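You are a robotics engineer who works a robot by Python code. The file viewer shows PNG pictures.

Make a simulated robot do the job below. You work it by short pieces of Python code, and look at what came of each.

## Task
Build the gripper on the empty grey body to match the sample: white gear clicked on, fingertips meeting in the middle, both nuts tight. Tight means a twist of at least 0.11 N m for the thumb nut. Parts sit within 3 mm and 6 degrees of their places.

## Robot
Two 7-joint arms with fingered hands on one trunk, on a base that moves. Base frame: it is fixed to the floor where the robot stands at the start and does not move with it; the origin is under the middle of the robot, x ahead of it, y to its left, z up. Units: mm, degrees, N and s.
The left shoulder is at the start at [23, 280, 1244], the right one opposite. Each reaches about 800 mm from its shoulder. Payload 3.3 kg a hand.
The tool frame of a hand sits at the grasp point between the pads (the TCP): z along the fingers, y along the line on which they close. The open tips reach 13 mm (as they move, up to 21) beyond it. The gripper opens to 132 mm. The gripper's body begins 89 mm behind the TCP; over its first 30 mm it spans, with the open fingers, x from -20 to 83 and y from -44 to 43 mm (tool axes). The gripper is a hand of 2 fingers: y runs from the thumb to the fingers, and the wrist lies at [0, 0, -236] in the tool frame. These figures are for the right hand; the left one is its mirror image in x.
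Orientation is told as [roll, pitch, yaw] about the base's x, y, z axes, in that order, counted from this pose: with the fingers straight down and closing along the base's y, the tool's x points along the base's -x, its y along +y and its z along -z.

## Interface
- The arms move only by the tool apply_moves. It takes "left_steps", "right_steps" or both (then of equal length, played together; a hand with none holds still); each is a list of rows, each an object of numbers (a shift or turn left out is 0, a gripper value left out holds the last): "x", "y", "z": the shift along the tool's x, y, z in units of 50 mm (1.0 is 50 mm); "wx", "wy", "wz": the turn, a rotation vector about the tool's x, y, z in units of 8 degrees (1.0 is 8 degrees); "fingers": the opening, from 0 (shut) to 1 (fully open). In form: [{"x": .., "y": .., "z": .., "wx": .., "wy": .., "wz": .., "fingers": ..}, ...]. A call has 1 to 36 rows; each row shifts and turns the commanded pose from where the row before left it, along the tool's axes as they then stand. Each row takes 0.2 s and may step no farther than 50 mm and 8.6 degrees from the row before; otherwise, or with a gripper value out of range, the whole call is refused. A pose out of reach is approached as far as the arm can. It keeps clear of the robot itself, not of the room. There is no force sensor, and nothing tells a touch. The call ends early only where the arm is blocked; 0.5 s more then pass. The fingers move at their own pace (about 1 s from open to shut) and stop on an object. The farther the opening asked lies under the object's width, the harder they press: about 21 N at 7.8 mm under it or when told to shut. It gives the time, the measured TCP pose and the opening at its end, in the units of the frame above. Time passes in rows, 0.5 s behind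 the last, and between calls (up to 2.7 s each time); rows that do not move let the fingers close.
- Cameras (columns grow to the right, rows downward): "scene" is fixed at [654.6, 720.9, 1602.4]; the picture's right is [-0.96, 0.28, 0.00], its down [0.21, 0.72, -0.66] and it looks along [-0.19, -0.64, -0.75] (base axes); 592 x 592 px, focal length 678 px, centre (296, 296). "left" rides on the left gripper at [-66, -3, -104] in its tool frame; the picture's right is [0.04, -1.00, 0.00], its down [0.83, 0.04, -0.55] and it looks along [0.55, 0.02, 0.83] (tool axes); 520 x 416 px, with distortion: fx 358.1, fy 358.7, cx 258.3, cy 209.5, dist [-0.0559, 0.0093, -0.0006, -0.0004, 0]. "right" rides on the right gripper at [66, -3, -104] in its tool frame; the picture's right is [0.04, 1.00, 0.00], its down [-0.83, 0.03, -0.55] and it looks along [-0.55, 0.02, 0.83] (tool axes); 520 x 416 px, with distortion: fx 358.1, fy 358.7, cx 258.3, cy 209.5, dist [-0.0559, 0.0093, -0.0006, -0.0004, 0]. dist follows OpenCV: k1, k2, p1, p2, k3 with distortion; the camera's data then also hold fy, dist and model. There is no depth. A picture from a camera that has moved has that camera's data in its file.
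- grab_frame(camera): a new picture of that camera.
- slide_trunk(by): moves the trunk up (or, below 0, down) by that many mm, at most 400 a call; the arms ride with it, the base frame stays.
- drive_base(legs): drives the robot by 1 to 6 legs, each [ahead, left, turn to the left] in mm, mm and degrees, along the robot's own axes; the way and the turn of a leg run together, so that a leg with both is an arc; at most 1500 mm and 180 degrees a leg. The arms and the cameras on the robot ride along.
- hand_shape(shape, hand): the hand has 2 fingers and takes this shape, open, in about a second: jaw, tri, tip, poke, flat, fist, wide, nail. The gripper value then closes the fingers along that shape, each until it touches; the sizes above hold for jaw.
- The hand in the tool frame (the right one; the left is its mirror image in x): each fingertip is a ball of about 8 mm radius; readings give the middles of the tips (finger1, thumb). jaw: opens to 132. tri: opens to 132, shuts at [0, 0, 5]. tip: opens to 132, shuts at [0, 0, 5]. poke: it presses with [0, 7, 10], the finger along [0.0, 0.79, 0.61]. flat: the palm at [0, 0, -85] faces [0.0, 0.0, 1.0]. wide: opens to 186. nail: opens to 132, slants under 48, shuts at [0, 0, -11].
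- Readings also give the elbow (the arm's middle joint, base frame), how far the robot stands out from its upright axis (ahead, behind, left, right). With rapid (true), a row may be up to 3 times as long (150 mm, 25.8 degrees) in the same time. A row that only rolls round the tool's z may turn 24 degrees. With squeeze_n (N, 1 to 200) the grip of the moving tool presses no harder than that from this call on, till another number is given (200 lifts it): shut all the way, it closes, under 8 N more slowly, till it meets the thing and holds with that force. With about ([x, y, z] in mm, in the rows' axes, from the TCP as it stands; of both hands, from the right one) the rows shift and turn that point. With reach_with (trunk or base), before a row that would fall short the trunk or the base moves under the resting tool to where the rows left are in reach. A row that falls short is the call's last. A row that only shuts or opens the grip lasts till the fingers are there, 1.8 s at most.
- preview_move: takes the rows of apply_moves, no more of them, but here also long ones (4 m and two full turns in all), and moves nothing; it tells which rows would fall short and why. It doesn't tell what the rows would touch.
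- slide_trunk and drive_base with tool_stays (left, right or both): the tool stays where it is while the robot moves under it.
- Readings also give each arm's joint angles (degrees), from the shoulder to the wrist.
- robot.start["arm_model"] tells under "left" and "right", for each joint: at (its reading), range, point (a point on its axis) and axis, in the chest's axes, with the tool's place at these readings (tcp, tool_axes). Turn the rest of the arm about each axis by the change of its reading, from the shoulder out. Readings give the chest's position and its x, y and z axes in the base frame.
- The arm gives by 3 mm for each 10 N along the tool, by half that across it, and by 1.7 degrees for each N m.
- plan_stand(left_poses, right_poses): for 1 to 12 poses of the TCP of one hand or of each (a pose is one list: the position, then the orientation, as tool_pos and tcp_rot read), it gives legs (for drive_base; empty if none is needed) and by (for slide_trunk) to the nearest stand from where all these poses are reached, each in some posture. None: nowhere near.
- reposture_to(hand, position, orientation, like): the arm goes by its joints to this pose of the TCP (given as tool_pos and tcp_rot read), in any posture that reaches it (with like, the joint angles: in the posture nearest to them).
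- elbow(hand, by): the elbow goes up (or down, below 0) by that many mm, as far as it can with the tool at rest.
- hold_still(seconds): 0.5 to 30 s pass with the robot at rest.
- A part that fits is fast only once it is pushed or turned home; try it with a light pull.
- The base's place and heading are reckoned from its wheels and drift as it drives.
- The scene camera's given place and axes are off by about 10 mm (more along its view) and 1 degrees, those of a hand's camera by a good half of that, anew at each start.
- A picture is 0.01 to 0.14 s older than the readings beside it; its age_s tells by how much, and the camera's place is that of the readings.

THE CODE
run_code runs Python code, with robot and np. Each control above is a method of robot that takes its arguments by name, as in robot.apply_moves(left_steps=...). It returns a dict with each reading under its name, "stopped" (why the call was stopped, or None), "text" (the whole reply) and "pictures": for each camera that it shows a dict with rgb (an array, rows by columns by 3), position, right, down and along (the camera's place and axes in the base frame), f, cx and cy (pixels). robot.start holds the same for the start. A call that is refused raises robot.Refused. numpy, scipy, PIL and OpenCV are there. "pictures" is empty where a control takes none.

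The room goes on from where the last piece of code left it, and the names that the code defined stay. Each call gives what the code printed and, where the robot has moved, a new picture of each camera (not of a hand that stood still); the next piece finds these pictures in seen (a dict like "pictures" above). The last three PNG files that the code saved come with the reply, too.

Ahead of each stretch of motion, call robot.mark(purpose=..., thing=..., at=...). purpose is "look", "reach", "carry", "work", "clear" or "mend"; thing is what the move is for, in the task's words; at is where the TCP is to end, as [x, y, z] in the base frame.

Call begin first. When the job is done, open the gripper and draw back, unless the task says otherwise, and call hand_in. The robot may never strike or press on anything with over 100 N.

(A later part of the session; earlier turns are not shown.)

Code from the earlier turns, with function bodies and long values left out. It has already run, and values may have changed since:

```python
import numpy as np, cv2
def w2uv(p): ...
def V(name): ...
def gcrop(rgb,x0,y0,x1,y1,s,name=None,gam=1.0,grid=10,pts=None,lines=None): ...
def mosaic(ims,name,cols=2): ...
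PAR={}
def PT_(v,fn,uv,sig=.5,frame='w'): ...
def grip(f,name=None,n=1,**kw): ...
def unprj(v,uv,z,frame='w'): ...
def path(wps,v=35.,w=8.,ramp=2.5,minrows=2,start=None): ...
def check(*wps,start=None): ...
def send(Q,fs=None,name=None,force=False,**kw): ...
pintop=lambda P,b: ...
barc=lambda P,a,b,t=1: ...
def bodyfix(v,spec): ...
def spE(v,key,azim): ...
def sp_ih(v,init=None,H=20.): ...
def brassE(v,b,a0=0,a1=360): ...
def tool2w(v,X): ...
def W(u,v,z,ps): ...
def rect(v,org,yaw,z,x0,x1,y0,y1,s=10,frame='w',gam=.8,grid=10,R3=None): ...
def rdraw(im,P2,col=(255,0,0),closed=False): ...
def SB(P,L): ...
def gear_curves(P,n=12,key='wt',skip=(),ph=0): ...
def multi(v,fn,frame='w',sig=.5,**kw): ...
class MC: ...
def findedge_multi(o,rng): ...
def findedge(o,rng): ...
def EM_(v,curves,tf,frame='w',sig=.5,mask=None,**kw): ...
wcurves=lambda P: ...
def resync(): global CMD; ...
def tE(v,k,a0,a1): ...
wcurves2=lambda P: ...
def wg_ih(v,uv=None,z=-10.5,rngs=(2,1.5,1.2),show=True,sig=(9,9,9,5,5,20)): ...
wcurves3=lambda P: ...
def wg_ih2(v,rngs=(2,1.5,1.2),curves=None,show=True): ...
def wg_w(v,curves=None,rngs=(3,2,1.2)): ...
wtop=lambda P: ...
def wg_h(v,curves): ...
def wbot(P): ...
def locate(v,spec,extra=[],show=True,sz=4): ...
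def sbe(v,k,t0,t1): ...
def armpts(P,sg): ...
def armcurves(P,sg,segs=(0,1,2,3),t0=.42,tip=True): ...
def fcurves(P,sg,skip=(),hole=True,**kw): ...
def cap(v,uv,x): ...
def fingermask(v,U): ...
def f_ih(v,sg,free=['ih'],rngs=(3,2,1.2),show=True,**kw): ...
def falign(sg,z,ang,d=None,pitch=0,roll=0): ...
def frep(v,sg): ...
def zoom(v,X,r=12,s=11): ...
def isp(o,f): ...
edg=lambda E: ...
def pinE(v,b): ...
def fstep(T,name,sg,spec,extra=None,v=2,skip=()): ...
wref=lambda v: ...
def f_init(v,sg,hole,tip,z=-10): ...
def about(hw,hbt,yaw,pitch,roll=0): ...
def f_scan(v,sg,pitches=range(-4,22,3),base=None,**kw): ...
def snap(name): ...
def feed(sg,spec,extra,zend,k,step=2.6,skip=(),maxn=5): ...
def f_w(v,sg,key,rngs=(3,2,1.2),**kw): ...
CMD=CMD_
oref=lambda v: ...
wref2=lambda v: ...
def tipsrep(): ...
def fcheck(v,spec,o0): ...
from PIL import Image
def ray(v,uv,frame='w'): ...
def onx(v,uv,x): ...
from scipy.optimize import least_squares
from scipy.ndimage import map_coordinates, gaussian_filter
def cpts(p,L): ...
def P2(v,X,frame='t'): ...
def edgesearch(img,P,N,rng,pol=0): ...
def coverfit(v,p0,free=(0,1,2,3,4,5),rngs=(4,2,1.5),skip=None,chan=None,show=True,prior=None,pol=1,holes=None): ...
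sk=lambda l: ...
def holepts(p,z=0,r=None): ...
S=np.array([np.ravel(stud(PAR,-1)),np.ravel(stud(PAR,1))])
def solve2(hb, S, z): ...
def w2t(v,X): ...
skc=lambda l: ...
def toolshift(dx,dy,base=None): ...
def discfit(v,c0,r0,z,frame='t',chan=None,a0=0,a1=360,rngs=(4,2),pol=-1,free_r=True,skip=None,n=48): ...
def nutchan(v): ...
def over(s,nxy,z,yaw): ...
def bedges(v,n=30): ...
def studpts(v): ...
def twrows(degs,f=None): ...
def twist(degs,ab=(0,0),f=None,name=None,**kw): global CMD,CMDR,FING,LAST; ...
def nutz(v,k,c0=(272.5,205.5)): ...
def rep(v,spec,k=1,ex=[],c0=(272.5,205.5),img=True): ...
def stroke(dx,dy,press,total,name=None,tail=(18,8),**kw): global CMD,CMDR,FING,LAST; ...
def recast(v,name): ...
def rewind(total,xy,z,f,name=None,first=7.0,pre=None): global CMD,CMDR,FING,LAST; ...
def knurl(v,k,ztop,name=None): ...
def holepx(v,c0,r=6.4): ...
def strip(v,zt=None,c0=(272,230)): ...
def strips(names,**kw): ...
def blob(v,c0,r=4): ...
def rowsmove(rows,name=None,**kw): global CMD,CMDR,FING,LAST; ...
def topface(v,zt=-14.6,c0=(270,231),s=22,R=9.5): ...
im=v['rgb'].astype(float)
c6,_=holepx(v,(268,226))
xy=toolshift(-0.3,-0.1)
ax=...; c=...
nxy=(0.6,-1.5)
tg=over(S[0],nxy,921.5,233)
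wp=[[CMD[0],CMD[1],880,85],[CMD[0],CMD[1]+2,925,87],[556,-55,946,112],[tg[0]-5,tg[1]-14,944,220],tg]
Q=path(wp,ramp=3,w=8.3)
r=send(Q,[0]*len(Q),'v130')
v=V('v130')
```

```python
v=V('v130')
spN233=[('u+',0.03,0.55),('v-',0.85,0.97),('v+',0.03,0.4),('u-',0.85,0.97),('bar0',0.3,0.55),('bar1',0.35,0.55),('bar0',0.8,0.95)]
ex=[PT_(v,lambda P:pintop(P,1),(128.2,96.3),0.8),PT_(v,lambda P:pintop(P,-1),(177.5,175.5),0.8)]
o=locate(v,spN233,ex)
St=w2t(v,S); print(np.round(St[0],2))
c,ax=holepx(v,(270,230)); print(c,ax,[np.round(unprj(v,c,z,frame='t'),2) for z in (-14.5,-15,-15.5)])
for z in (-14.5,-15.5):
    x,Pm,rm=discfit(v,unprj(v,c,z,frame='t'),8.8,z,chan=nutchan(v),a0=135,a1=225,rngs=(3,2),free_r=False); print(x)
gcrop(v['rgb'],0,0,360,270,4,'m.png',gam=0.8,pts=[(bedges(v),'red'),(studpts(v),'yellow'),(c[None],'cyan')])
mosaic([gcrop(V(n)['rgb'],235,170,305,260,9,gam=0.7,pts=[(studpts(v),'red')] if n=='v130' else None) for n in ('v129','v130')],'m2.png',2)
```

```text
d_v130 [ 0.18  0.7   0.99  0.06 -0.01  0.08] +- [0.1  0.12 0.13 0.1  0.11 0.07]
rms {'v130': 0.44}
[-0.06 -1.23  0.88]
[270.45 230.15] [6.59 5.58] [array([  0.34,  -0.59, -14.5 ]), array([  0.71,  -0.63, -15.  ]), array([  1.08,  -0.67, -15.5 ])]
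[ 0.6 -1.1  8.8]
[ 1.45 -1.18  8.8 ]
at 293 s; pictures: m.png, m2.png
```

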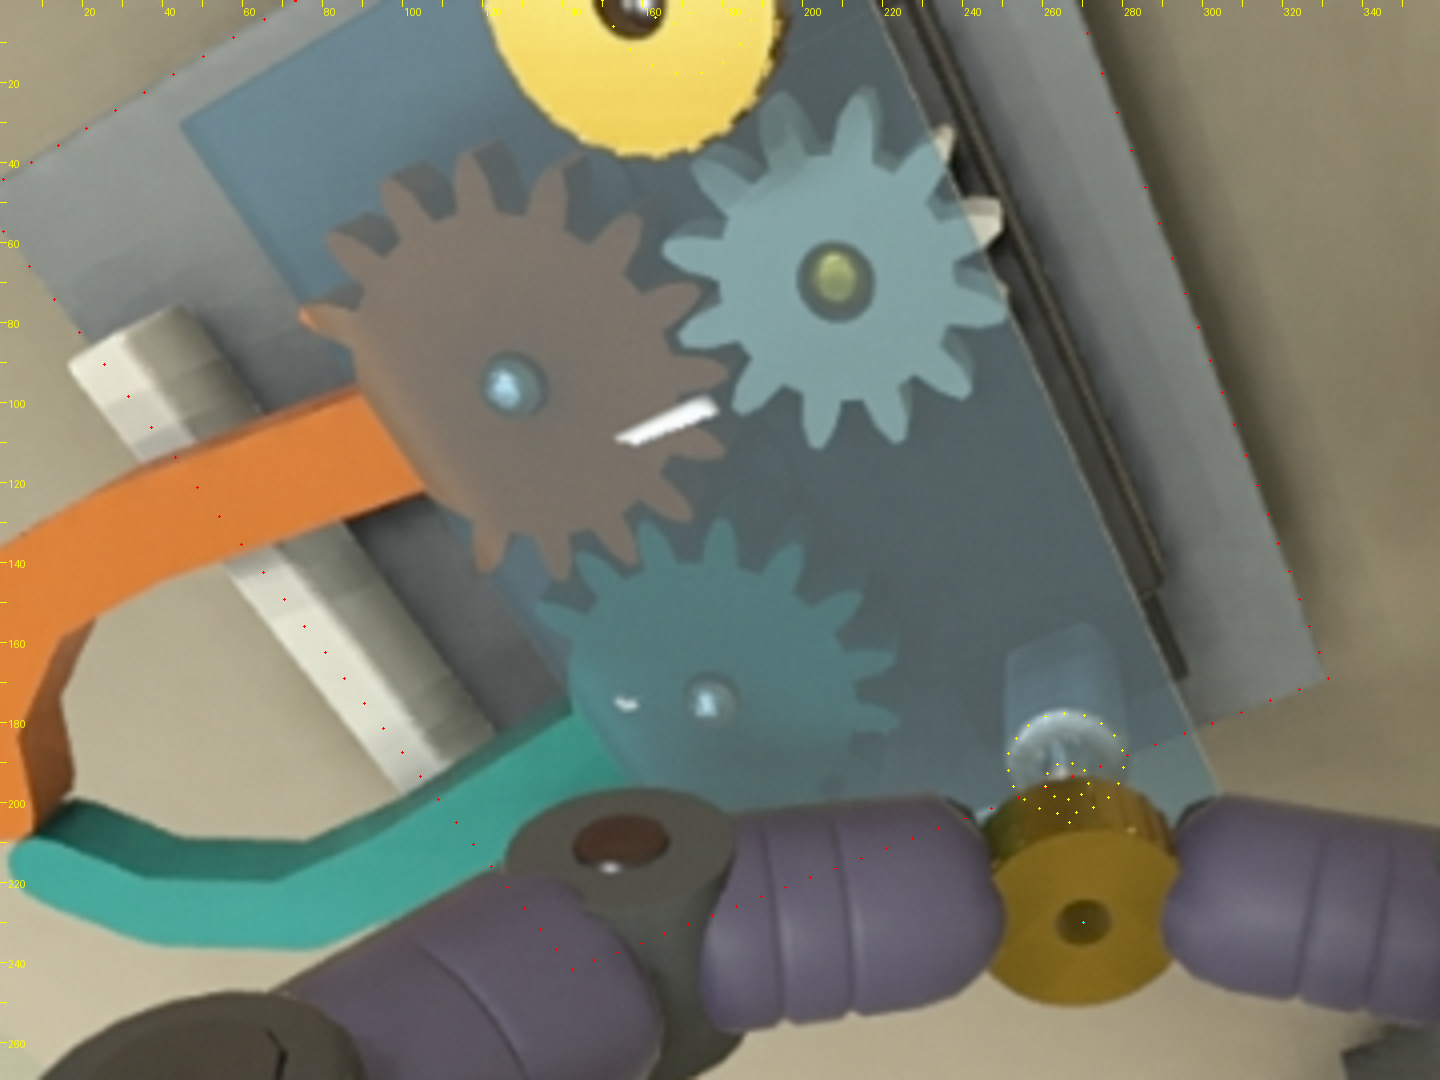

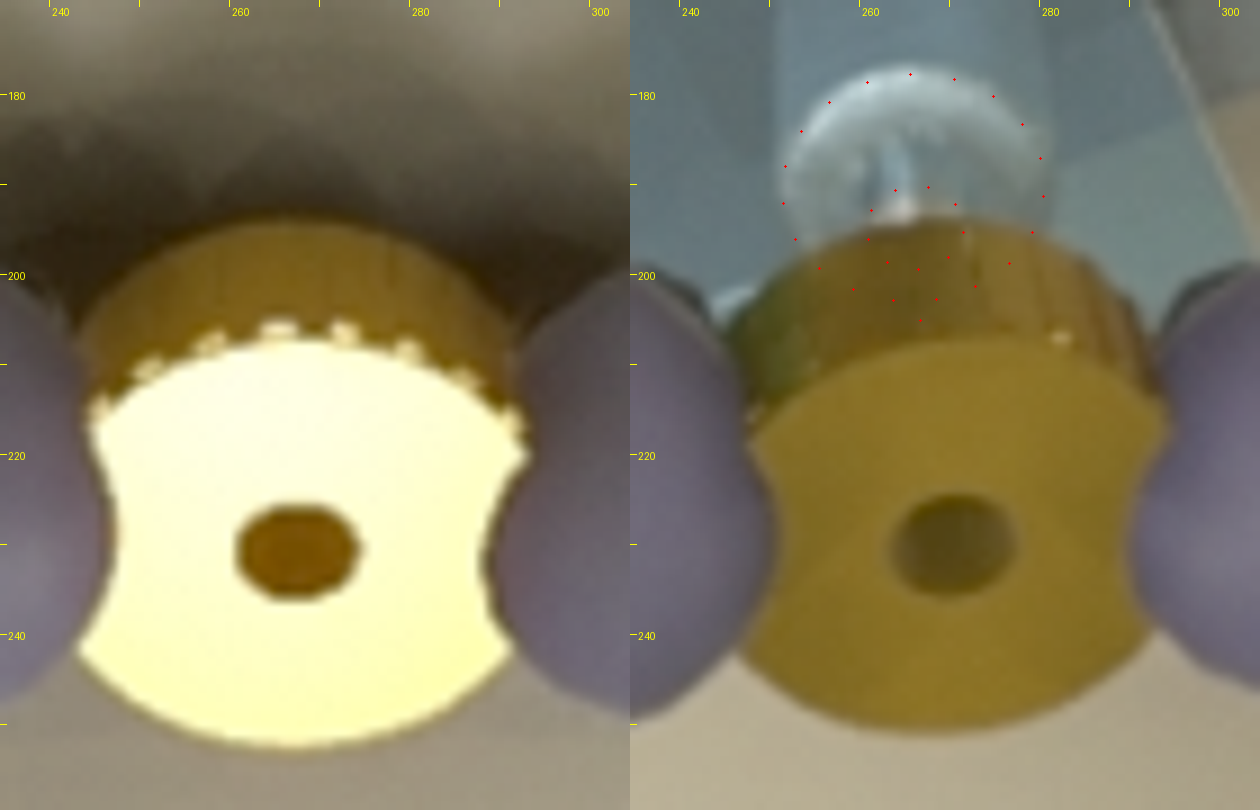

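```python
def nutfit(v,c0=(270,230),z=-15.,H=8.0):
    c,ax=holepx(v,c0); X0=unprj(v,c,z,frame='t'); im=v['rgb'].astype(float)
    ch=gaussian_filter(im[...,0]+im[...,1]-2*im[...,2],0.6); ch2=gaussian_filter(im[...,0]-im[...,2],0.6)
    p=np.array([X0[0],X0[1],z,0,0,0.,8.85,9.1])
    a1=np.radians(np.linspace(125,235,23)); a2=np.radians(np.linspace(-52,52,23))
    def mod(p,dr=0):
        L=np.r_[np.c_[(p[6]+dr)*np.cos(a1),(p[6]+dr)*np.sin(a1),0*a1],np.c_[(p[7]+dr)*np.cos(a2),(p[7]+dr)*np.sin(a2),0*a2+H]]
        return P2(v,cpts(p[:6],L))
    for rng in (3,2,1.5):
        P=mod(p); N=mod(p,.5)-P; N/=np.linalg.norm(N,axis=1)[:,None]
        o=edgesearch(ch2,P,N,rng,-1); Pm=P+o[:,:1]*N
        def res(x):
            q=p.copy(); q[[0,1,3,4]]=x
            return np.r_[((mod(q)-Pm)*N).sum(1)/0.4,(P2(v,q[None,:3])[0]-c)/0.15]
        s=least_squares(res,p[[0,1,3,4]],loss='soft_l1'); p[[0,1,3,4]]=s.x
    b=cpts(p[:6],[[0,0,12.2]])[0]
    print(v['name'],'top',np.round(p[:3],2),'tilt',np.round(p[3:5],1),'bottom',np.round(b,2))
    return p,b
for n,z in (('v108',-15),('v109',-14.4),('v117',-14.9),('v128',-14.5),('v129',-15.3),('v130',-15)): nutfit(V(n),z=z)
```

```text
v108 top [ -0.02  -0.63 -15.  ] tilt [0.3 3.9] bottom [ 0.8  -0.7  -2.83]
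v109 top [ -0.66  -0.41 -14.4 ] tilt [0.4 3.9] bottom [ 0.17 -0.49 -2.23]
v117 top [  0.28  -0.67 -14.9 ] tilt [0.3 2.4] bottom [ 0.79 -0.74 -2.71]
v128 top [  0.44  -0.28 -14.5 ] tilt [2.  0.8] bottom [ 0.61 -0.7  -2.31]
v129 top [  0.17  -1.51 -15.3 ] tilt [0.1 1. ] bottom [ 0.39 -1.53 -3.1 ]
v130 top [  0.74   0.94 -15.  ] tilt [25.3  1.1] bottom [ 0.95 -4.28 -3.97]
at 293 s; pictures: none, as the robot has not moved
```

```python
def nutfit(v,c0=(270,230),z=-15.,H=8.0,far='B'):
    c,ax=holepx(v,c0); X0=unprj(v,c,z,frame='t'); im=v['rgb'].astype(float)
    ch=gaussian_filter(-im[...,2],0.6)
    p=np.array([X0[0],X0[1],z,0,0,0.,8.85,9.1])
    a1=np.radians(np.linspace(128,232,23)); a2=np.radians(np.linspace(-52,52,23))
    def mod(p,dr=0):
        L=np.r_[np.c_[(p[6]+dr)*np.cos(a1),(p[6]+dr)*np.sin(a1),0*a1],np.c_[(p[7]+dr)*np.cos(a2),(p[7]+dr)*np.sin(a2),0*a2+H]]
        return P2(v,cpts(p[:6],L))
    for rng in (2.5,2,1.5):
        P=mod(p); N=mod(p,.5)-P; N/=np.linalg.norm(N,axis=1)[:,None]
        o=edgesearch(ch,P,N,rng,-1); Pm=P+o[:,:1]*N
        def res(x):
            q=p.copy(); q[[0,1,3,4,6]]=x
            return np.r_[((mod(q)-Pm)*N).sum(1)/0.4,(P2(v,q[None,:3])[0]-c)/0.1]
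        s=least_squares(res,p[[0,1,3,4,6]],loss='soft_l1'); p[[0,1,3,4,6]]=s.x
    b=cpts(p[:6],[[0,0,12.2]])[0]
    print(v['name'],'top',np.round(p[:3],2),'tilt',np.round(p[3:5],1),'r',round(p[6],2),'bottom',np.round(b,2),'rms',round(np.sqrt(np.mean(s.fun**2))*.4,2))
    return p,b,Pm
for n,z in (('v108',-15),('v109',-14.4),('v117',-14.9),('v111',-14.6),('v130',-15)): p_,b_,Pm=nutfit(V(n),z=z)
gcrop(V('v130')['rgb'],235,180,305,260,12,'m.png',gam=0.7,pts=[(Pm,'red')]);
```

```text
v108 top [  0.38  -0.68 -15.  ] tilt [-0.6 -3.9] r 8.39 bottom [-0.46 -0.56 -2.83] rms 0.26
v109 top [ -0.19  -0.48 -14.4 ] tilt [-0.9 -5.1] r 8.17 bottom [-1.27 -0.3  -2.25] rms 0.28
v117 top [  0.52  -0.72 -14.9 ] tilt [ 0.2 -2.6] r 8.5 bottom [-0.04 -0.76 -2.71] rms 0.22
v111 top [  0.25  -0.9  -14.6 ] tilt [ 1.  -2.9] r 8.4 bottom [-0.38 -1.1  -2.42] rms 0.33
v130 top [  0.68  -0.65 -15.  ] tilt [ 3.  -7.2] r 7.99 bottom [-0.85 -1.29 -2.91] rms 0.38
at 293 s; pictures: m.png
```

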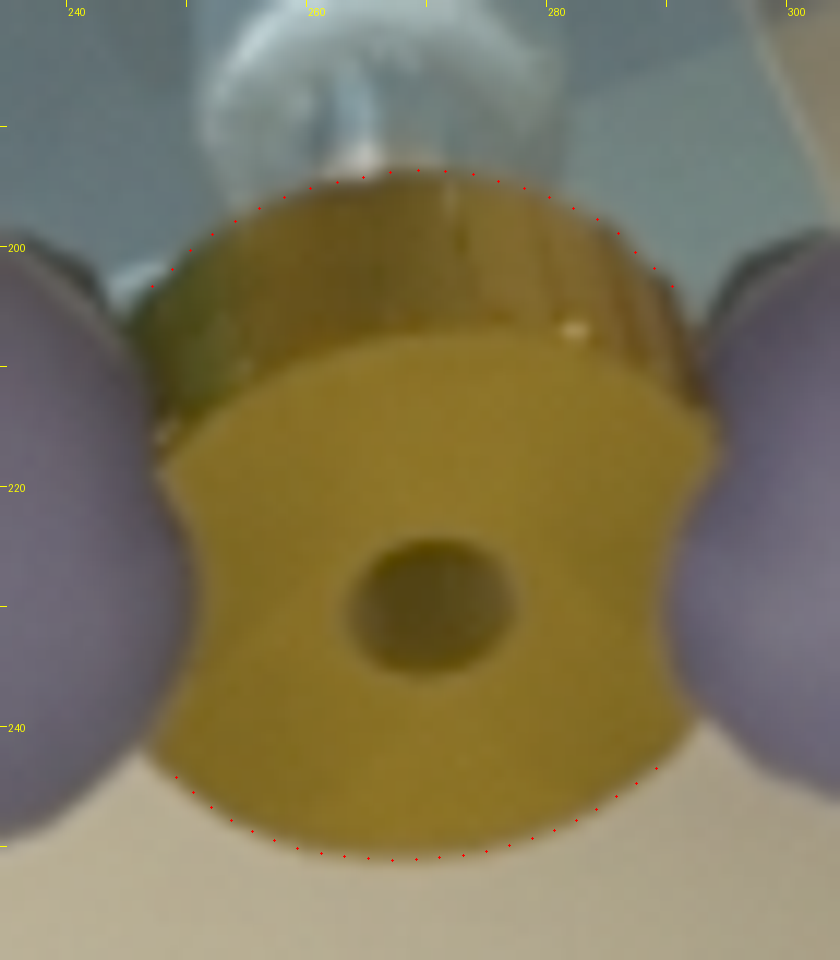

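```python
xy=toolshift(-0.35,0.05)
Q=np.array([[xy[0],xy[1],z,233,0,0] for z in (920.3,918.3,916.3)])
r=send(Q,[0]*3,'v131')
v=V('v131')
spN233=[('u+',0.03,0.55),('v-',0.85,0.97),('v+',0.1,0.4),('bar0',0.35,0.55),('bar1',0.35,0.55),('bar0',0.8,0.95)]
o=locate(v,spN233,[])
St=w2t(v,S); print(np.round(St[0],2)); p_,b_,Pm=nutfit(v)
gcrop(v['rgb'],0,0,360,270,4,'m.png',gam=0.8,pts=[(bedges(v),'red'),(studpts(v),'yellow')]);
```

```text
t 294.0 pos [618.9, 134.5, 917.0] rot [-0.2, -0.2, -126.9] cmd [617.36 135.24 916.3  233.     0.     0.  ] err [ 1.54 -0.74  0.7 ] w 12.1 tips [[-0.6, 13.3, -10.8], [0.0, -15.7, -12.6]] q [94.4, 62.4, -115.2, 120.6, -70.3, -9.3, -171.0] chest [295.8, 479.4, 1296.4]
d_v131 [ 0.08 -0.01  0.33  0.   -0.    0.  ] +- [0.1  0.11 0.13 0.11 0.11 0.07]
rms {'v131': 0.32}
[ 0.91 -1.62 -4.98]
v131 top [  0.71  -0.99 -15.  ] tilt [3.9 3. ] r 8.18 bottom [ 1.34 -1.83 -2.85] rms 0.67
at 294 s; pictures: scene, right, m.png
```

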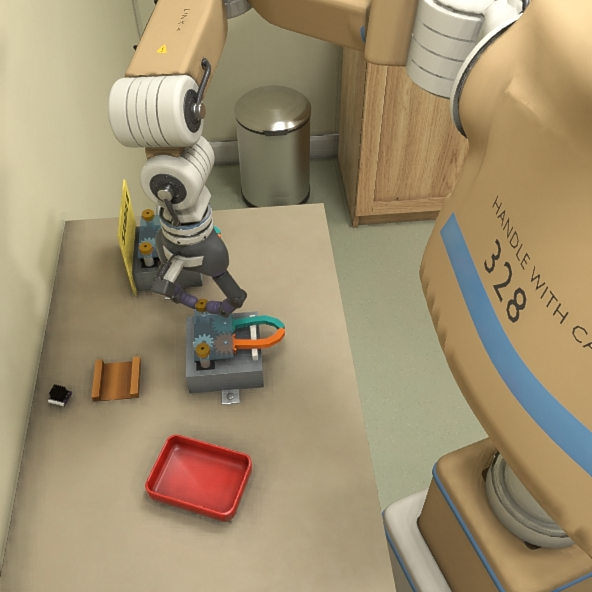

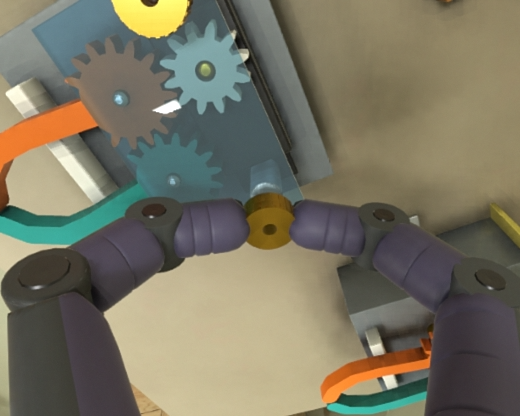

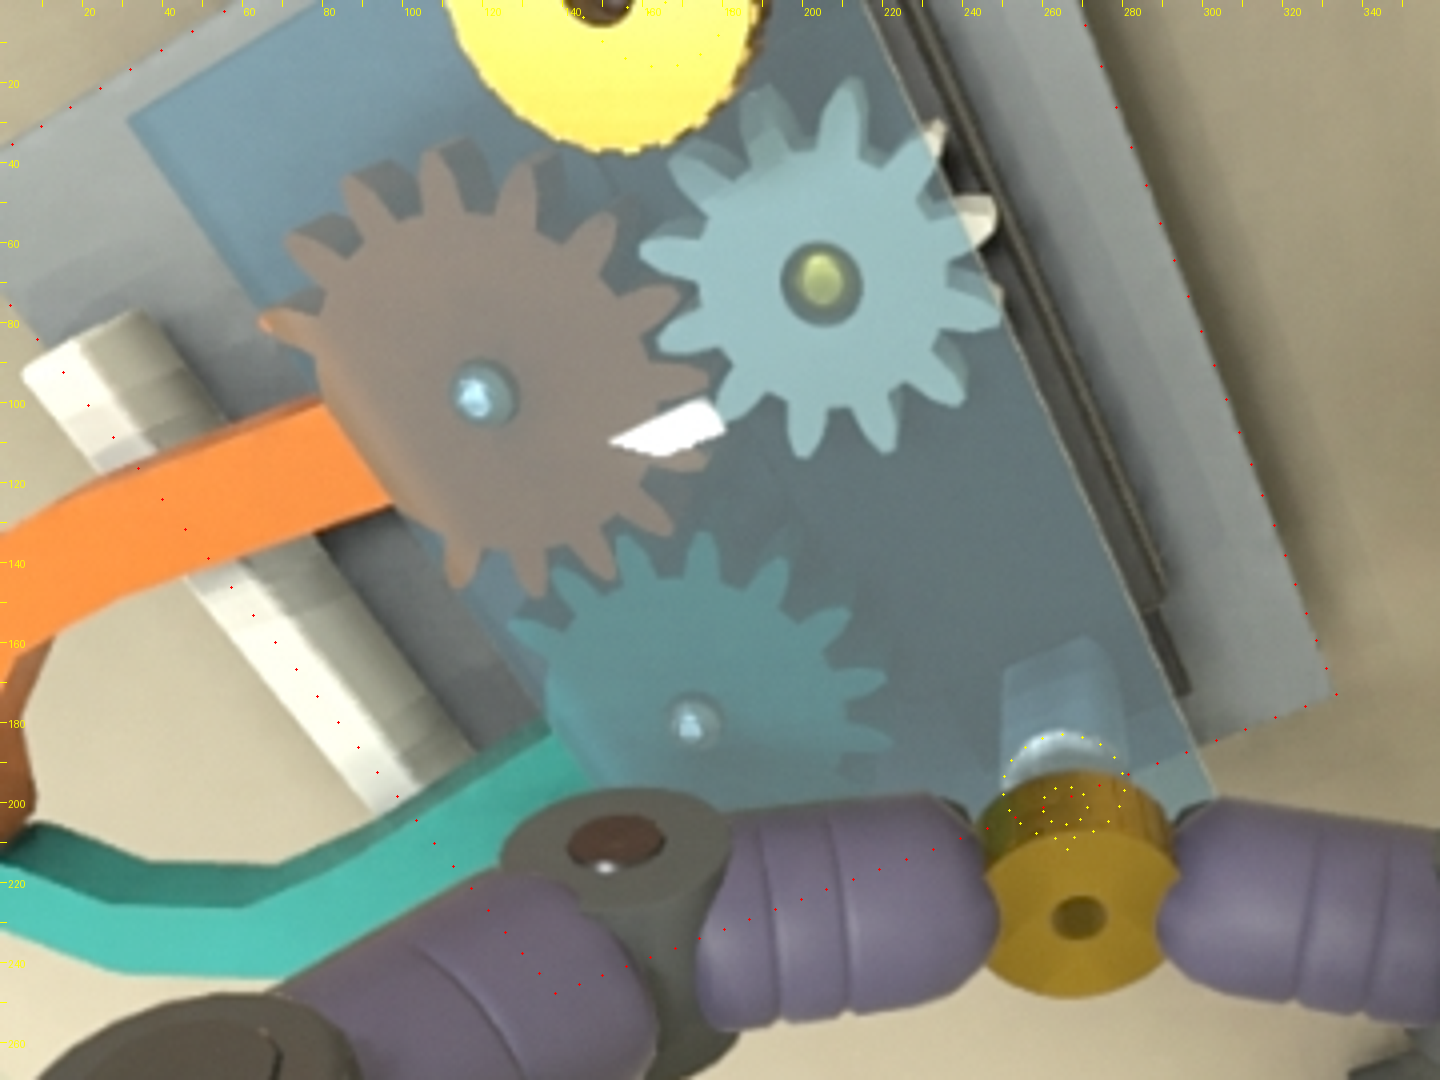

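```python
xy=toolshift(0.15,-0.45)
Q=np.array([[xy[0],xy[1],z,233,0,0] for z in (915.3,914,912.8)])
r=send(Q,[0]*3,'v132')
v=V('v132')
spN233=[('u+',0.03,0.55),('v-',0.85,0.97),('v+',0.15,0.4),('bar0',0.35,0.55),('bar1',0.35,0.55),('bar0',0.8,0.92)]
rep(v,spN233,k=0,c0=(270,230),img=False); p_,b_,Pm=nutfit(v)
gcrop(v['rgb'],0,0,360,270,4,'m.png',gam=0.8,pts=[(bedges(v),'red'),(studpts(v),'yellow')]);
mosaic([gcrop(V(n)['rgb'],200,170,340,270,6,gam=0.8) for n in ('v131','v132')],'m2.png',2)
```

```text
t 294.8 pos [618.2, 134.8, 915.3] rot [-0.1, -0.2, -126.9] cmd [617.09 135.63 912.8  233.     0.     0.  ] err [ 1.11 -0.83  2.5 ] w 12.6 tips [[-0.1, 13.1, -12.0], [0.0, -15.7, -12.6]] q [93.9, 62.2, -115.2, 120.5, -70.0, -9.7, -170.9] chest [295.9, 479.3, 1296.5]
d_v132 [ 0.47  0.31  1.76 -0.    0.   -0.01] +- [0.09 0.11 0.12 0.11 0.11 0.07]
rms {'v132': 0.34}
v132 stud in tool [ 0.27 -1.29 -7.05] hand z 914.56 nut top z 929.74 side px [-0.69  0.03] hole [269.01 231.53] [6.82 5.75]
v132 top [  0.12  -1.06 -15.  ] tilt [-0.5 -3.5] r 8.46 bottom [-0.61 -0.96 -2.82] rms 0.22
at 295 s; pictures: scene, m.png, m2.png
```

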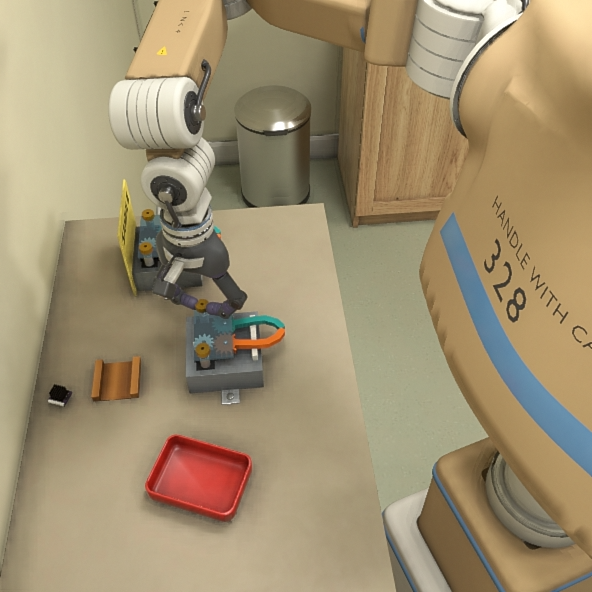

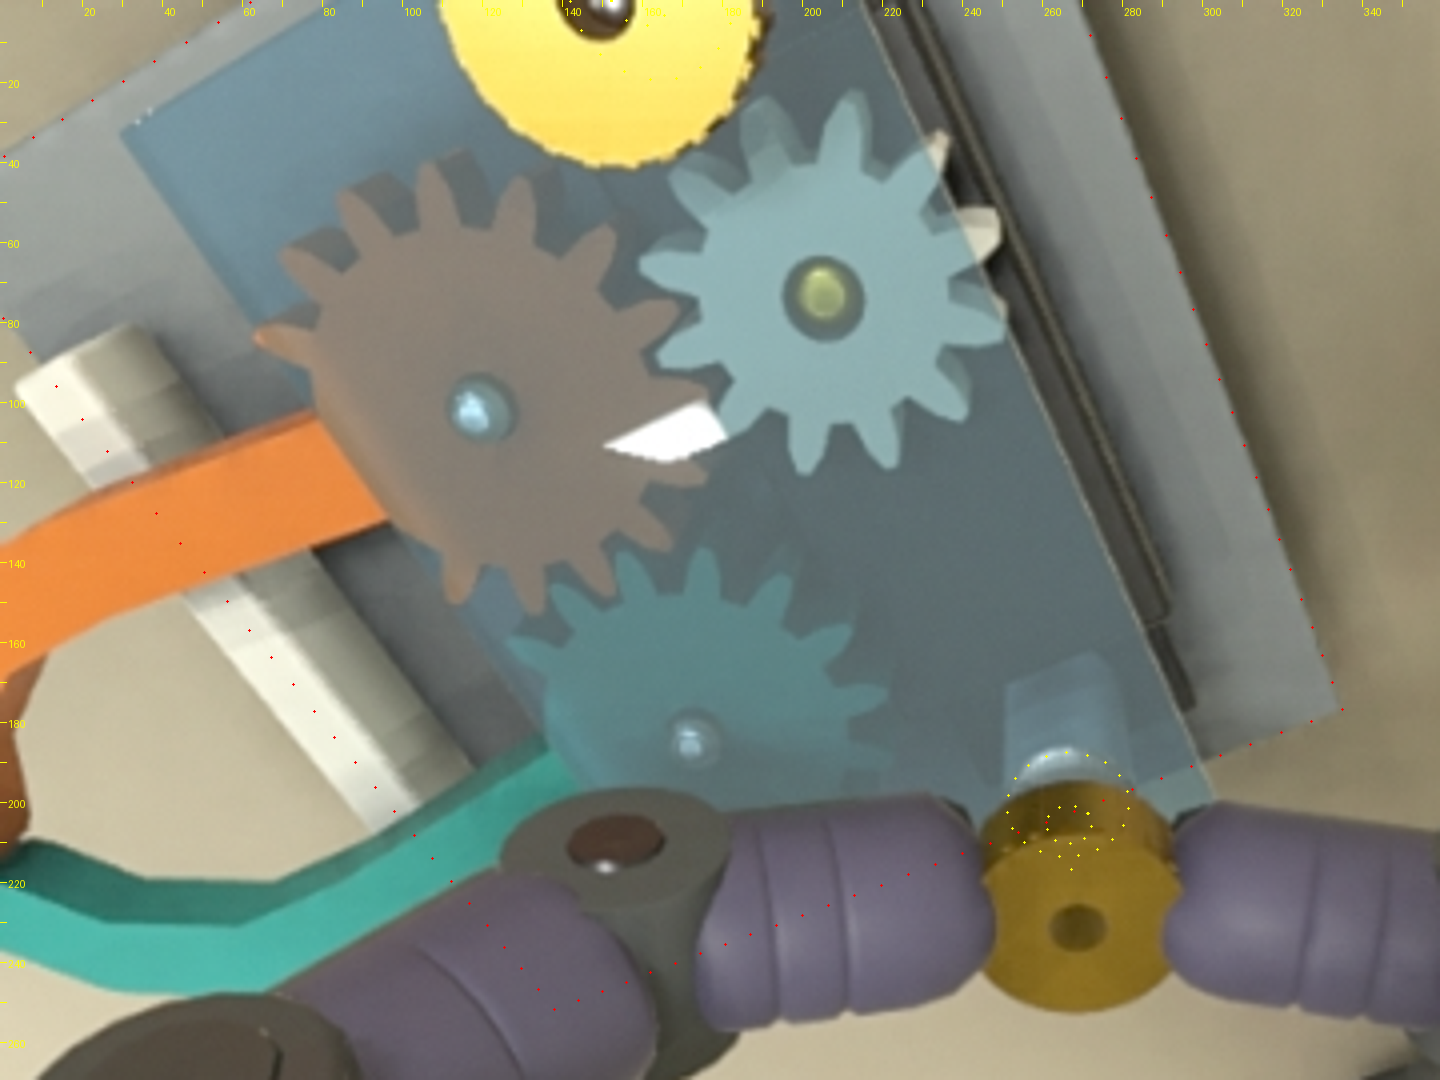

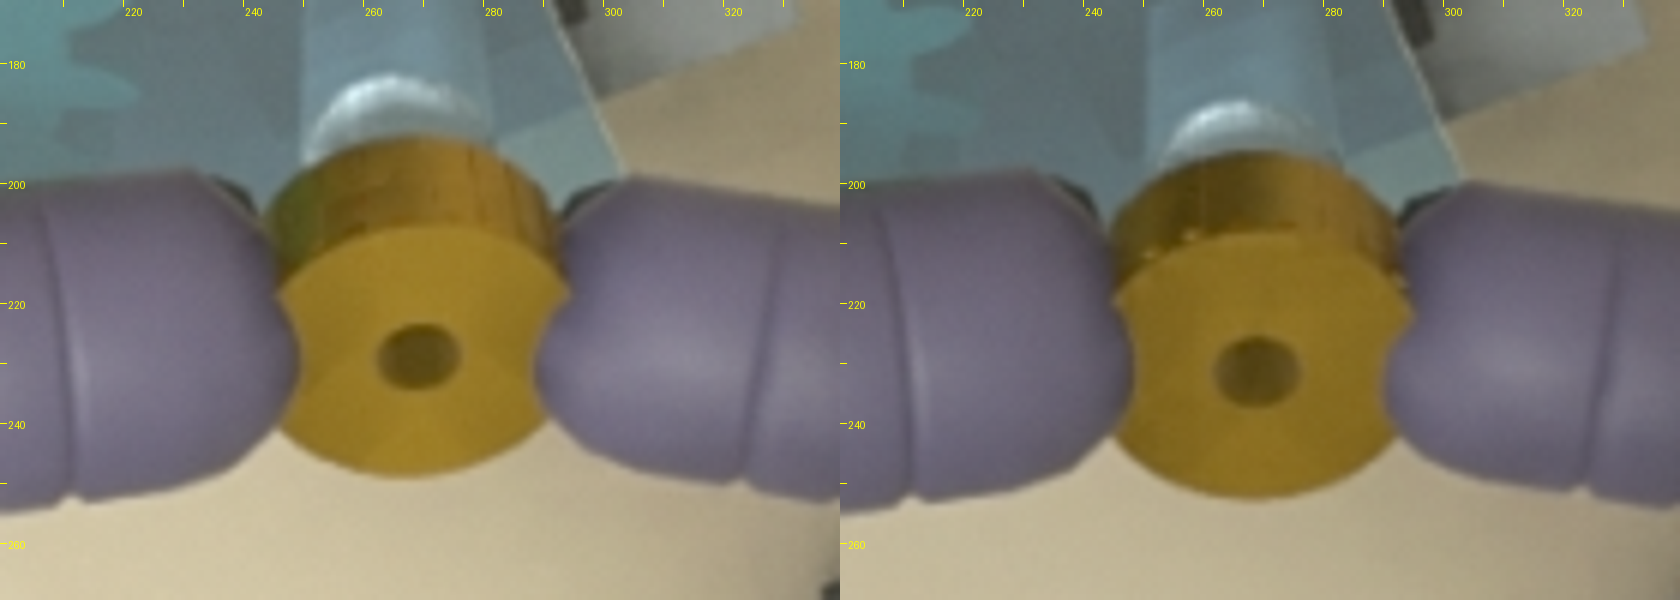

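```python
robot.mark(purpose='work',thing='second thumb nut',at=[float(S[0][0]),float(S[0][1]),912.8])
degs=[10,20]+[23.5]*12+[18,8]; print(sum(degs))
print(robot.preview_move(right_steps=twrows(degs,0.0),about=[0.6,-1.1,0])['text'][:80])
r=twist(degs,(0.6,-1.1),0.0,'v133')
v=V('v133'); Image.fromarray(v['rgb']).resize((1040,832),Image.LANCZOS).save('h.png')
print([l for l in r['text'].split('\n') if 'allow' in l])
```

```text
338.0
every row is in reach
right fingertips at the last pose, as now bent (base frame
t 298.3 pos [618.9, 135.6, 914.7] rot [-0.3, 0.2, -104.6] cmd [ 617.48  135.91  912.8  -105.      0.      0.  ] err [ 1.42 -0.31  1.9 ] w 12.7 tips [[-0.1, 13.1, -12.0], [-0.2, -14.9, -12.5]] q [85.8, 63.5, -104.5, 119.5, -74.5, -10.7, 165.3] chest [297.2, 479.1, 1298.5]
["right joints allow a turn about the tool's z of: [0.0, -340.0]"]
at 298 s; pictures: scene, right, h.png
```

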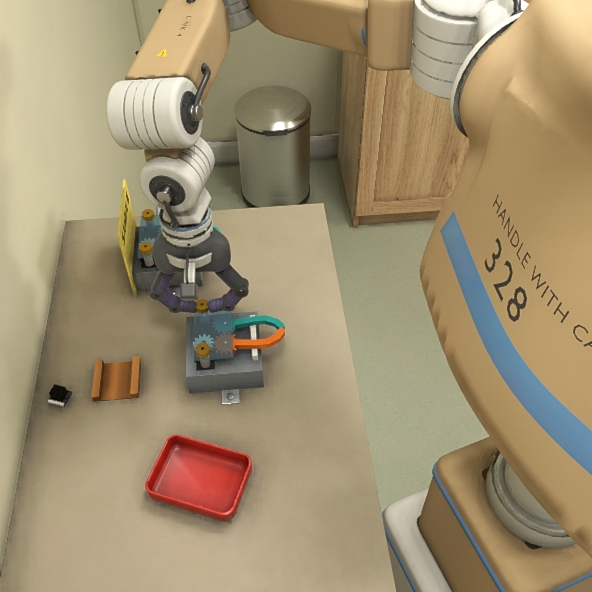

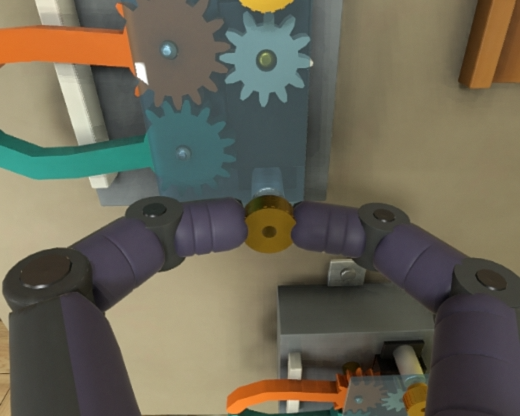

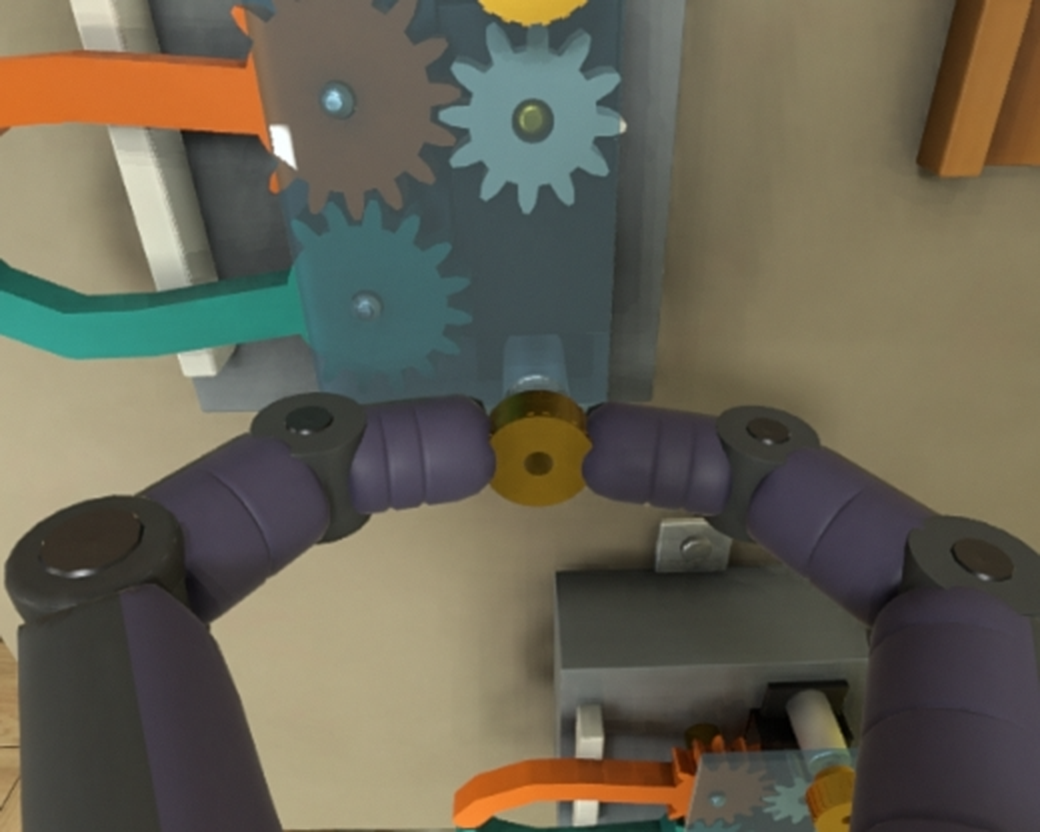

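```python
v=V('v133')
spN255=[('u+',0.03,0.6),('v-',0.87,0.97),('v-',0.03,0.12),('u-',0.02,0.07),('bar0',0.3,0.55),('bar1',0.3,0.55)]
ex=[PT_(v,lambda P:pintop(P,1),(168.3,50.4),0.8),PT_(v,lambda P:pintop(P,-1),(183,153),0.8)]
rep(v,spN255,k=0,c0=(269,231),ex=ex,img=False)
gcrop(v['rgb'],0,0,360,270,3,'m2.png',gam=0.8,pts=[(bedges(v),'red'),(studpts(v),'yellow')]);
r=grip(0.2)
r=rewind(338,(616.6,136.9),913.0,0.2,'v134')
v=V('v134')
rep(v,spN233,k=0,c0=(271,231),img=False)
gcrop(v['rgb'],0,0,360,270,3,'m.png',gam=0.8,pts=[(bedges(v),'red'),(studpts(v),'yellow')]);
```

```text
d_v133 [0.31 0.23 1.23 0.09 0.14 0.33] +- [0.09 0.13 0.13 0.11 0.09 0.07]
rms {'v133': 0.54}
v133 stud in tool [ 0.49 -1.28 -7.57] hand z 914.04 nut top z 929.44 side px [-0.49  0.03] hole [268.83 231.37] [6.9  5.81]
t 299.3 pos [617.9, 135.8, 912.7] rot [-0.3, 0.1, -104.6] cmd [ 617.48  135.91  912.8  -105.      0.      0.  ] err [ 0.42 -0.11 -0.1 ] w 25.1 tips [[-0.5, 20.9, -11.6], [-0.5, -21.6, -10.4]] q [85.7, 63.5, -104.6, 119.4, -74.4, -10.8, 165.2] chest [297.1, 478.7, 1298.5]
t 302.9 pos [616.7, 136.1, 913.8] rot [0.1, -0.1, -126.8] cmd [616.6 136.9 913.  233.    0.    0. ] err [ 0.1 -0.8  0.8] w 25.5 tips [[-0.5, 20.9, -11.6], [-0.5, -21.6, -10.4]] q [98.6, 60.9, -121.6, 121.2, -67.0, -9.1, -170.0] chest [296.1, 480.0, 1295.2]
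d_v134 [-0.08 -0.28  0.01  0.01  0.03  0.01] +- [0.09 0.11 0.12 0.11 0.11 0.07]
rms {'v134': 0.28}
v134 stud in tool [ 0.35 -0.06 -8.6 ] hand z 913.01 nut top z 929.12 side px [-0.68  0.03] hole [273.02 233.18] [6.94 5.8 ]
at 303 s; pictures: scene, right, m2.png, m.png
```

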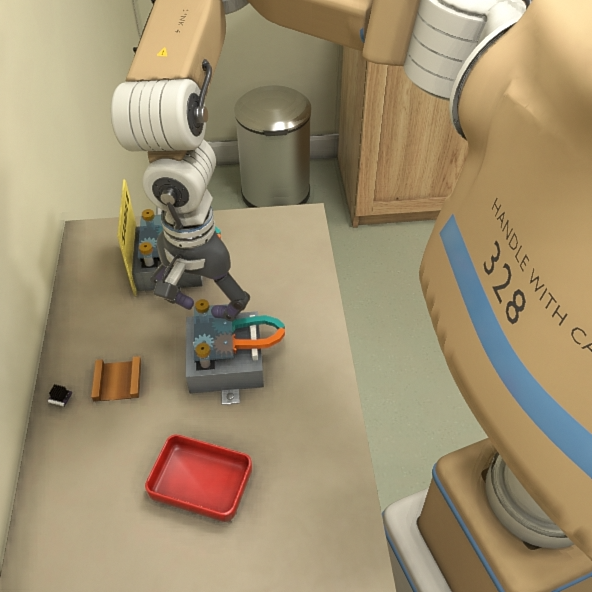

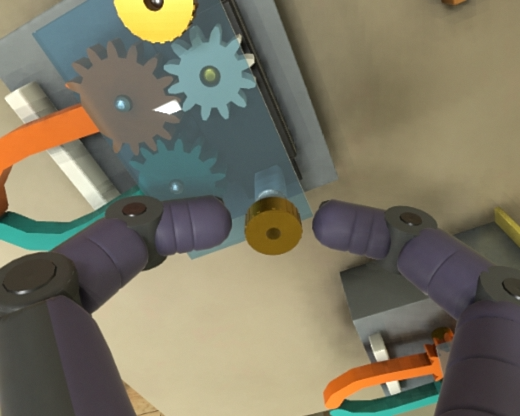

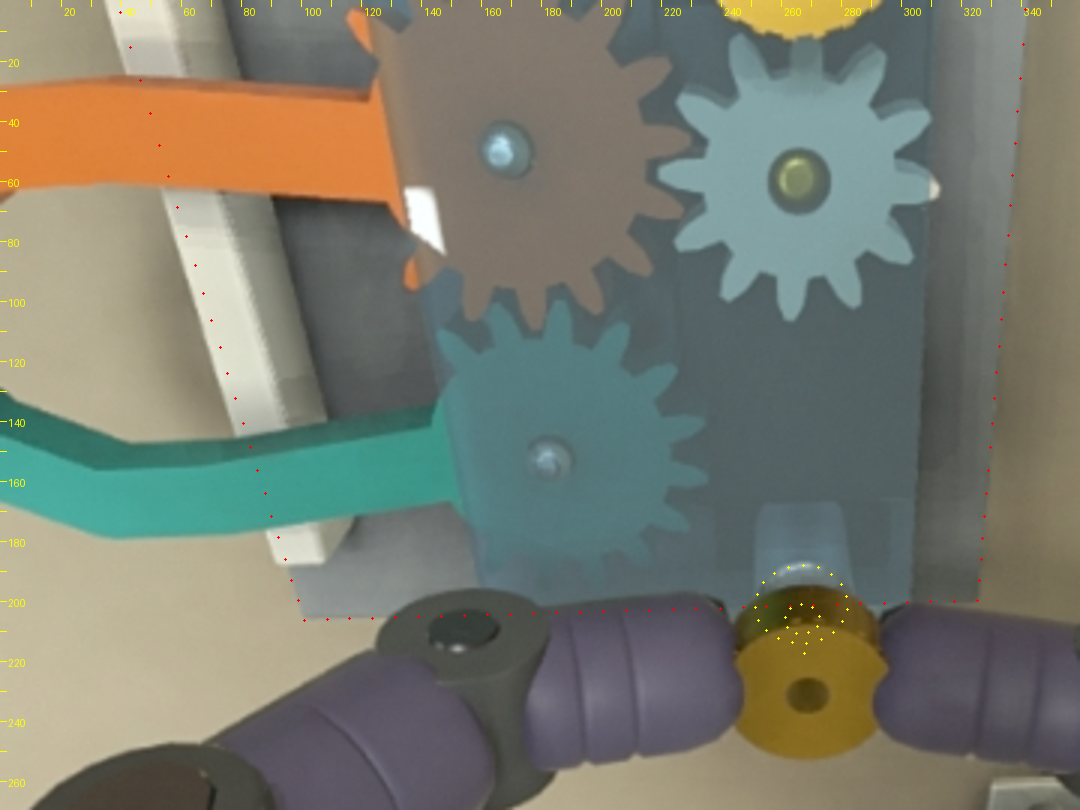

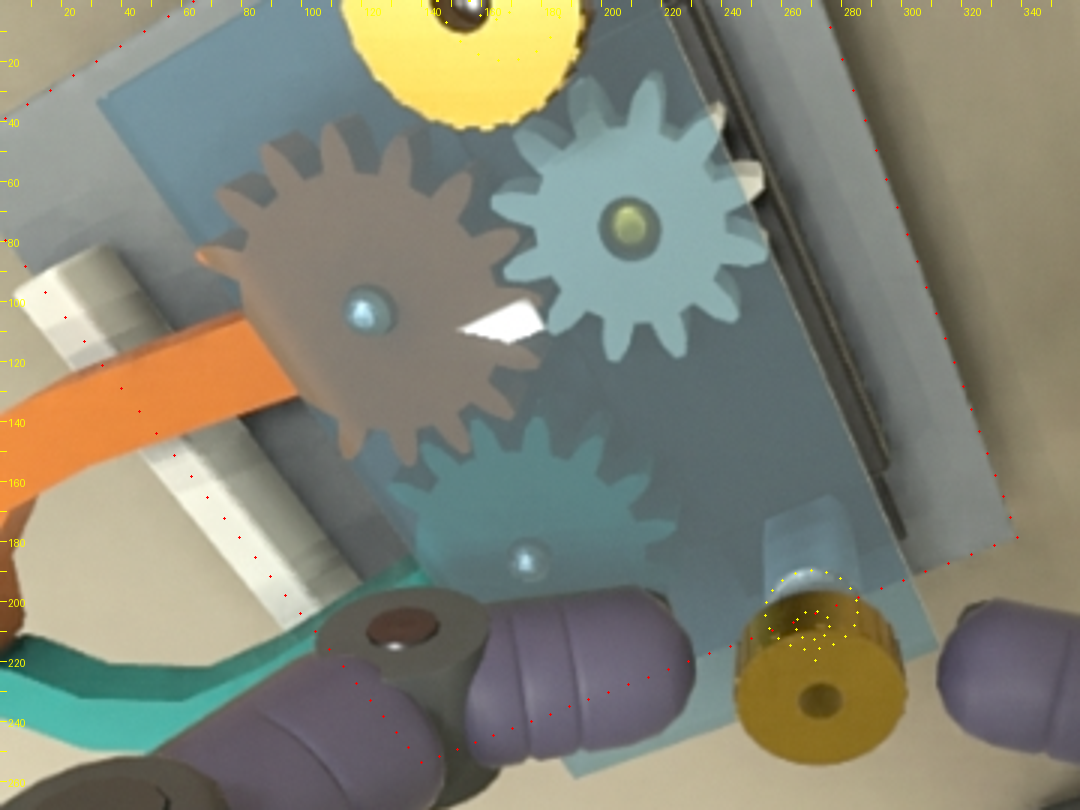

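```python
import cv2
def fmask(v):
    m=np.zeros((416,520),np.uint8)
    cv2.fillPoly(m,[np.array([(0,416),(0,240),(55,238),(120,190),(235,180),(305,180),(420,192),(470,235),(520,245),(520,416),(415,416),(415,330),(350,280),(300,265),(240,265),(190,280),(135,330),(150,416)])],1)
    return m>0
def depthz(v,P):
    zs=[]
    for p in P:
        a=w2uv(unprj(v,p,908.8)[:2]); col=v['rgb'][int(p[1]),int(p[0])]
        b=w2uv(unprj(v,p,888.6)[:2])
        if (-48<a[0]<13 and abs(a[1])<43) or (-115<a[0]<-40 and 8<abs(a[1])<27): zs.append(908.8)
        elif -69<w2uv(unprj(v,p,900)[:2])[0]<-59 and abs(b[1])<49: zs.append(900.)
        elif -73<b[0]<27 and abs(b[1])<50.5: zs.append(888.6)
        else: zs.append(860.)
    return np.array(zs)
def relpose(a,b,show=True):
    va,vb=V(a),V(b)
    def prep(v):
        g=np.log(v['rgb'].astype(float).mean(2)+8); g=gaussian_filter(g,0.8)-gaussian_filter(g,5); return g
    ga,gb=prep(va),prep(vb); gy,gx=np.gradient(gaussian_filter(ga,0.5)); mag=np.hypot(gx,gy)
    m=(~fmask(va))&(mag>0.012); m[:6]=m[-6:]=False; m[:,:6]=m[:,-6:]=False
    yy,xx=np.nonzero(m); idx=np.random.RandomState(0).permutation(len(xx))[:2500]; P=np.c_[xx,yy][idx].astype(float)
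    zs=depthz(va,P); X=np.array([unprj(va,p,z) for p,z in zip(P,zs)]); Xt=w2t(va,X); I=ga[P[:,1].astype(int),P[:,0].astype(int)]
    dyaw=vb['cmd'][3]-va['cmd'][3]; x=np.array([0,0,0,0,0,dyaw],float)
    if np.linalg.norm(np.array(vb['p'])-va['p'])>2: x[:3]=-(np.array(vb['p'])-va['p'])@va['cmdR']
    for sg in (3,1.5,0):
        A=gaussian_filter(ga,sg) if sg else ga; Bm=gaussian_filter(gb,sg) if sg else gb; I=A[P[:,1].astype(int),P[:,0].astype(int)]
        def res(x):
            Q=P2(vb,cpts(x,Xt)); ok=(Q[:,0]>3)&(Q[:,0]<516)&(Q[:,1]>3)&(Q[:,1]<412)
            return (map_coordinates(Bm,[Q[:,1],Q[:,0]],order=1,mode='nearest')-I)*ok/0.01
        s=least_squares(res,x,loss='soft_l1',diff_step=None,x_scale=[1,1,1,.3,.3,.3],jac='3-point'); x=s.x
    # world seen turning by +rz about tool z (down) = hand turned anticlockwise = yaw up
    if show: print(a,'->',b,'hand moved (tool)',np.round(-x[:3],2),'tilt',np.round(-x[3:5],2),'yaw change',round(x[5],3),'commanded',dyaw,'excess',round(x[5]-dyaw,3))
    return x
for a,b in (('v116','v117'),('v118','v119'),('v119','v120'),('v120','v121'),('v122','v123'),('v123','v124'),('v124','v125'),('v125','v126'),('v111','v112')):
    relpose(a,b)
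```

```text
v116 -> v117 hand moved (tool) [-0.2   0.71  0.68] tilt [ 0.08 -0.07] yaw change -0.186 commanded 0.0 excess -0.186
v118 -> v119 hand moved (tool) [ 0.01 -0.26 -0.12] tilt [-0.01  0.01] yaw change 0.228 commanded 0.0 excess 0.228
v119 -> v120 hand moved (tool) [-0.18  0.36  0.11] tilt [0.5  0.44] yaw change -9.792 commanded -10.0 excess 0.208
v120 -> v121 hand moved (tool) [2.3  0.53 0.34] tilt [0.15 0.06] yaw change -12.466 commanded -12.0 excess -0.466
v122 -> v123 hand moved (tool) [-2.5  -0.54  0.01] tilt [-0.04 -0.01] yaw change 0.137 commanded 0.0 excess 0.137
v123 -> v124 hand moved (tool) [ 1.16  0.32 -0.16] tilt [0.02 0.  ] yaw change 0.077 commanded 0.0 excess 0.077
v124 -> v125 hand moved (tool) [-2.84  1.36 -0.04] tilt [-0.08  0.05] yaw change -22.22 commanded -22.5 excess 0.28
v125 -> v126 hand moved (tool) [-0.19  0.51 -0.39] tilt [-0.01  0.25] yaw change -0.126 commanded 0.0 excess -0.126
v111 -> v112 hand moved (tool) [0.08 0.03 0.47] tilt [-0.03  0.03] yaw change -0.005 commanded 0.0 excess -0.005
at 303 s; pictures: none, as the robot has not moved
```

```python
def cycle(total,name,back=None,fo=0.2,**kw):
    back=total if back is None else back
    def prof(t):
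        n=int(np.ceil((t-44)/24)); return [8,18]+[(t-44)/n]*n+[18] if t>60 else [t/3]*3
    rows=[(0,0,0,0,0.0),(0,0,0,0,0.0)]+[(0,0,0,d,0.0) for d in prof(total)]+[(0,0,0,0,0.0),(0,0,0,0,fo)]+[(0,0,0,-d,fo) for d in prof(back)]
    print(len(rows),'rows')
    return rowsmove(rows,name,**kw)
r=cycle(338,'v135',squeeze_n=9)
v=V('v135'); rep(v,spN233,k=0,c0=(272,232),img=False)
gcrop(v['rgb'],0,0,360,270,3,'m.png',gam=0.8,pts=[(bedges(v),'red'),(studpts(v),'yellow')]);
```

```text
36 rows
t 311.8 pos [617.0, 137.1, 913.6] rot [0.0, -0.1, -126.7] cmd [616.6 136.9 913.  233.    0.    0. ] err [0.4 0.2 0.6] w 26.9 tips [[-0.1, 22.3, -11.0], [-0.5, -22.3, -12.6]] q [95.4, 61.5, -118.5, 120.5, -67.7, -9.9, -171.2] chest [297.1, 479.1, 1298.4]
d_v135 [-0.56  0.28 -0.37  0.11  0.1   0.29] +- [0.09 0.1  0.12 0.11 0.11 0.07]
rms {'v135': 0.25}
v135 stud in tool [ 0.2   0.65 -8.98] hand z 912.63 nut top z 928.42 side px [-0.58  0.04] hole [275.03 232.98] [6.93 5.81]
at 312 s; pictures: scene, m.png
```

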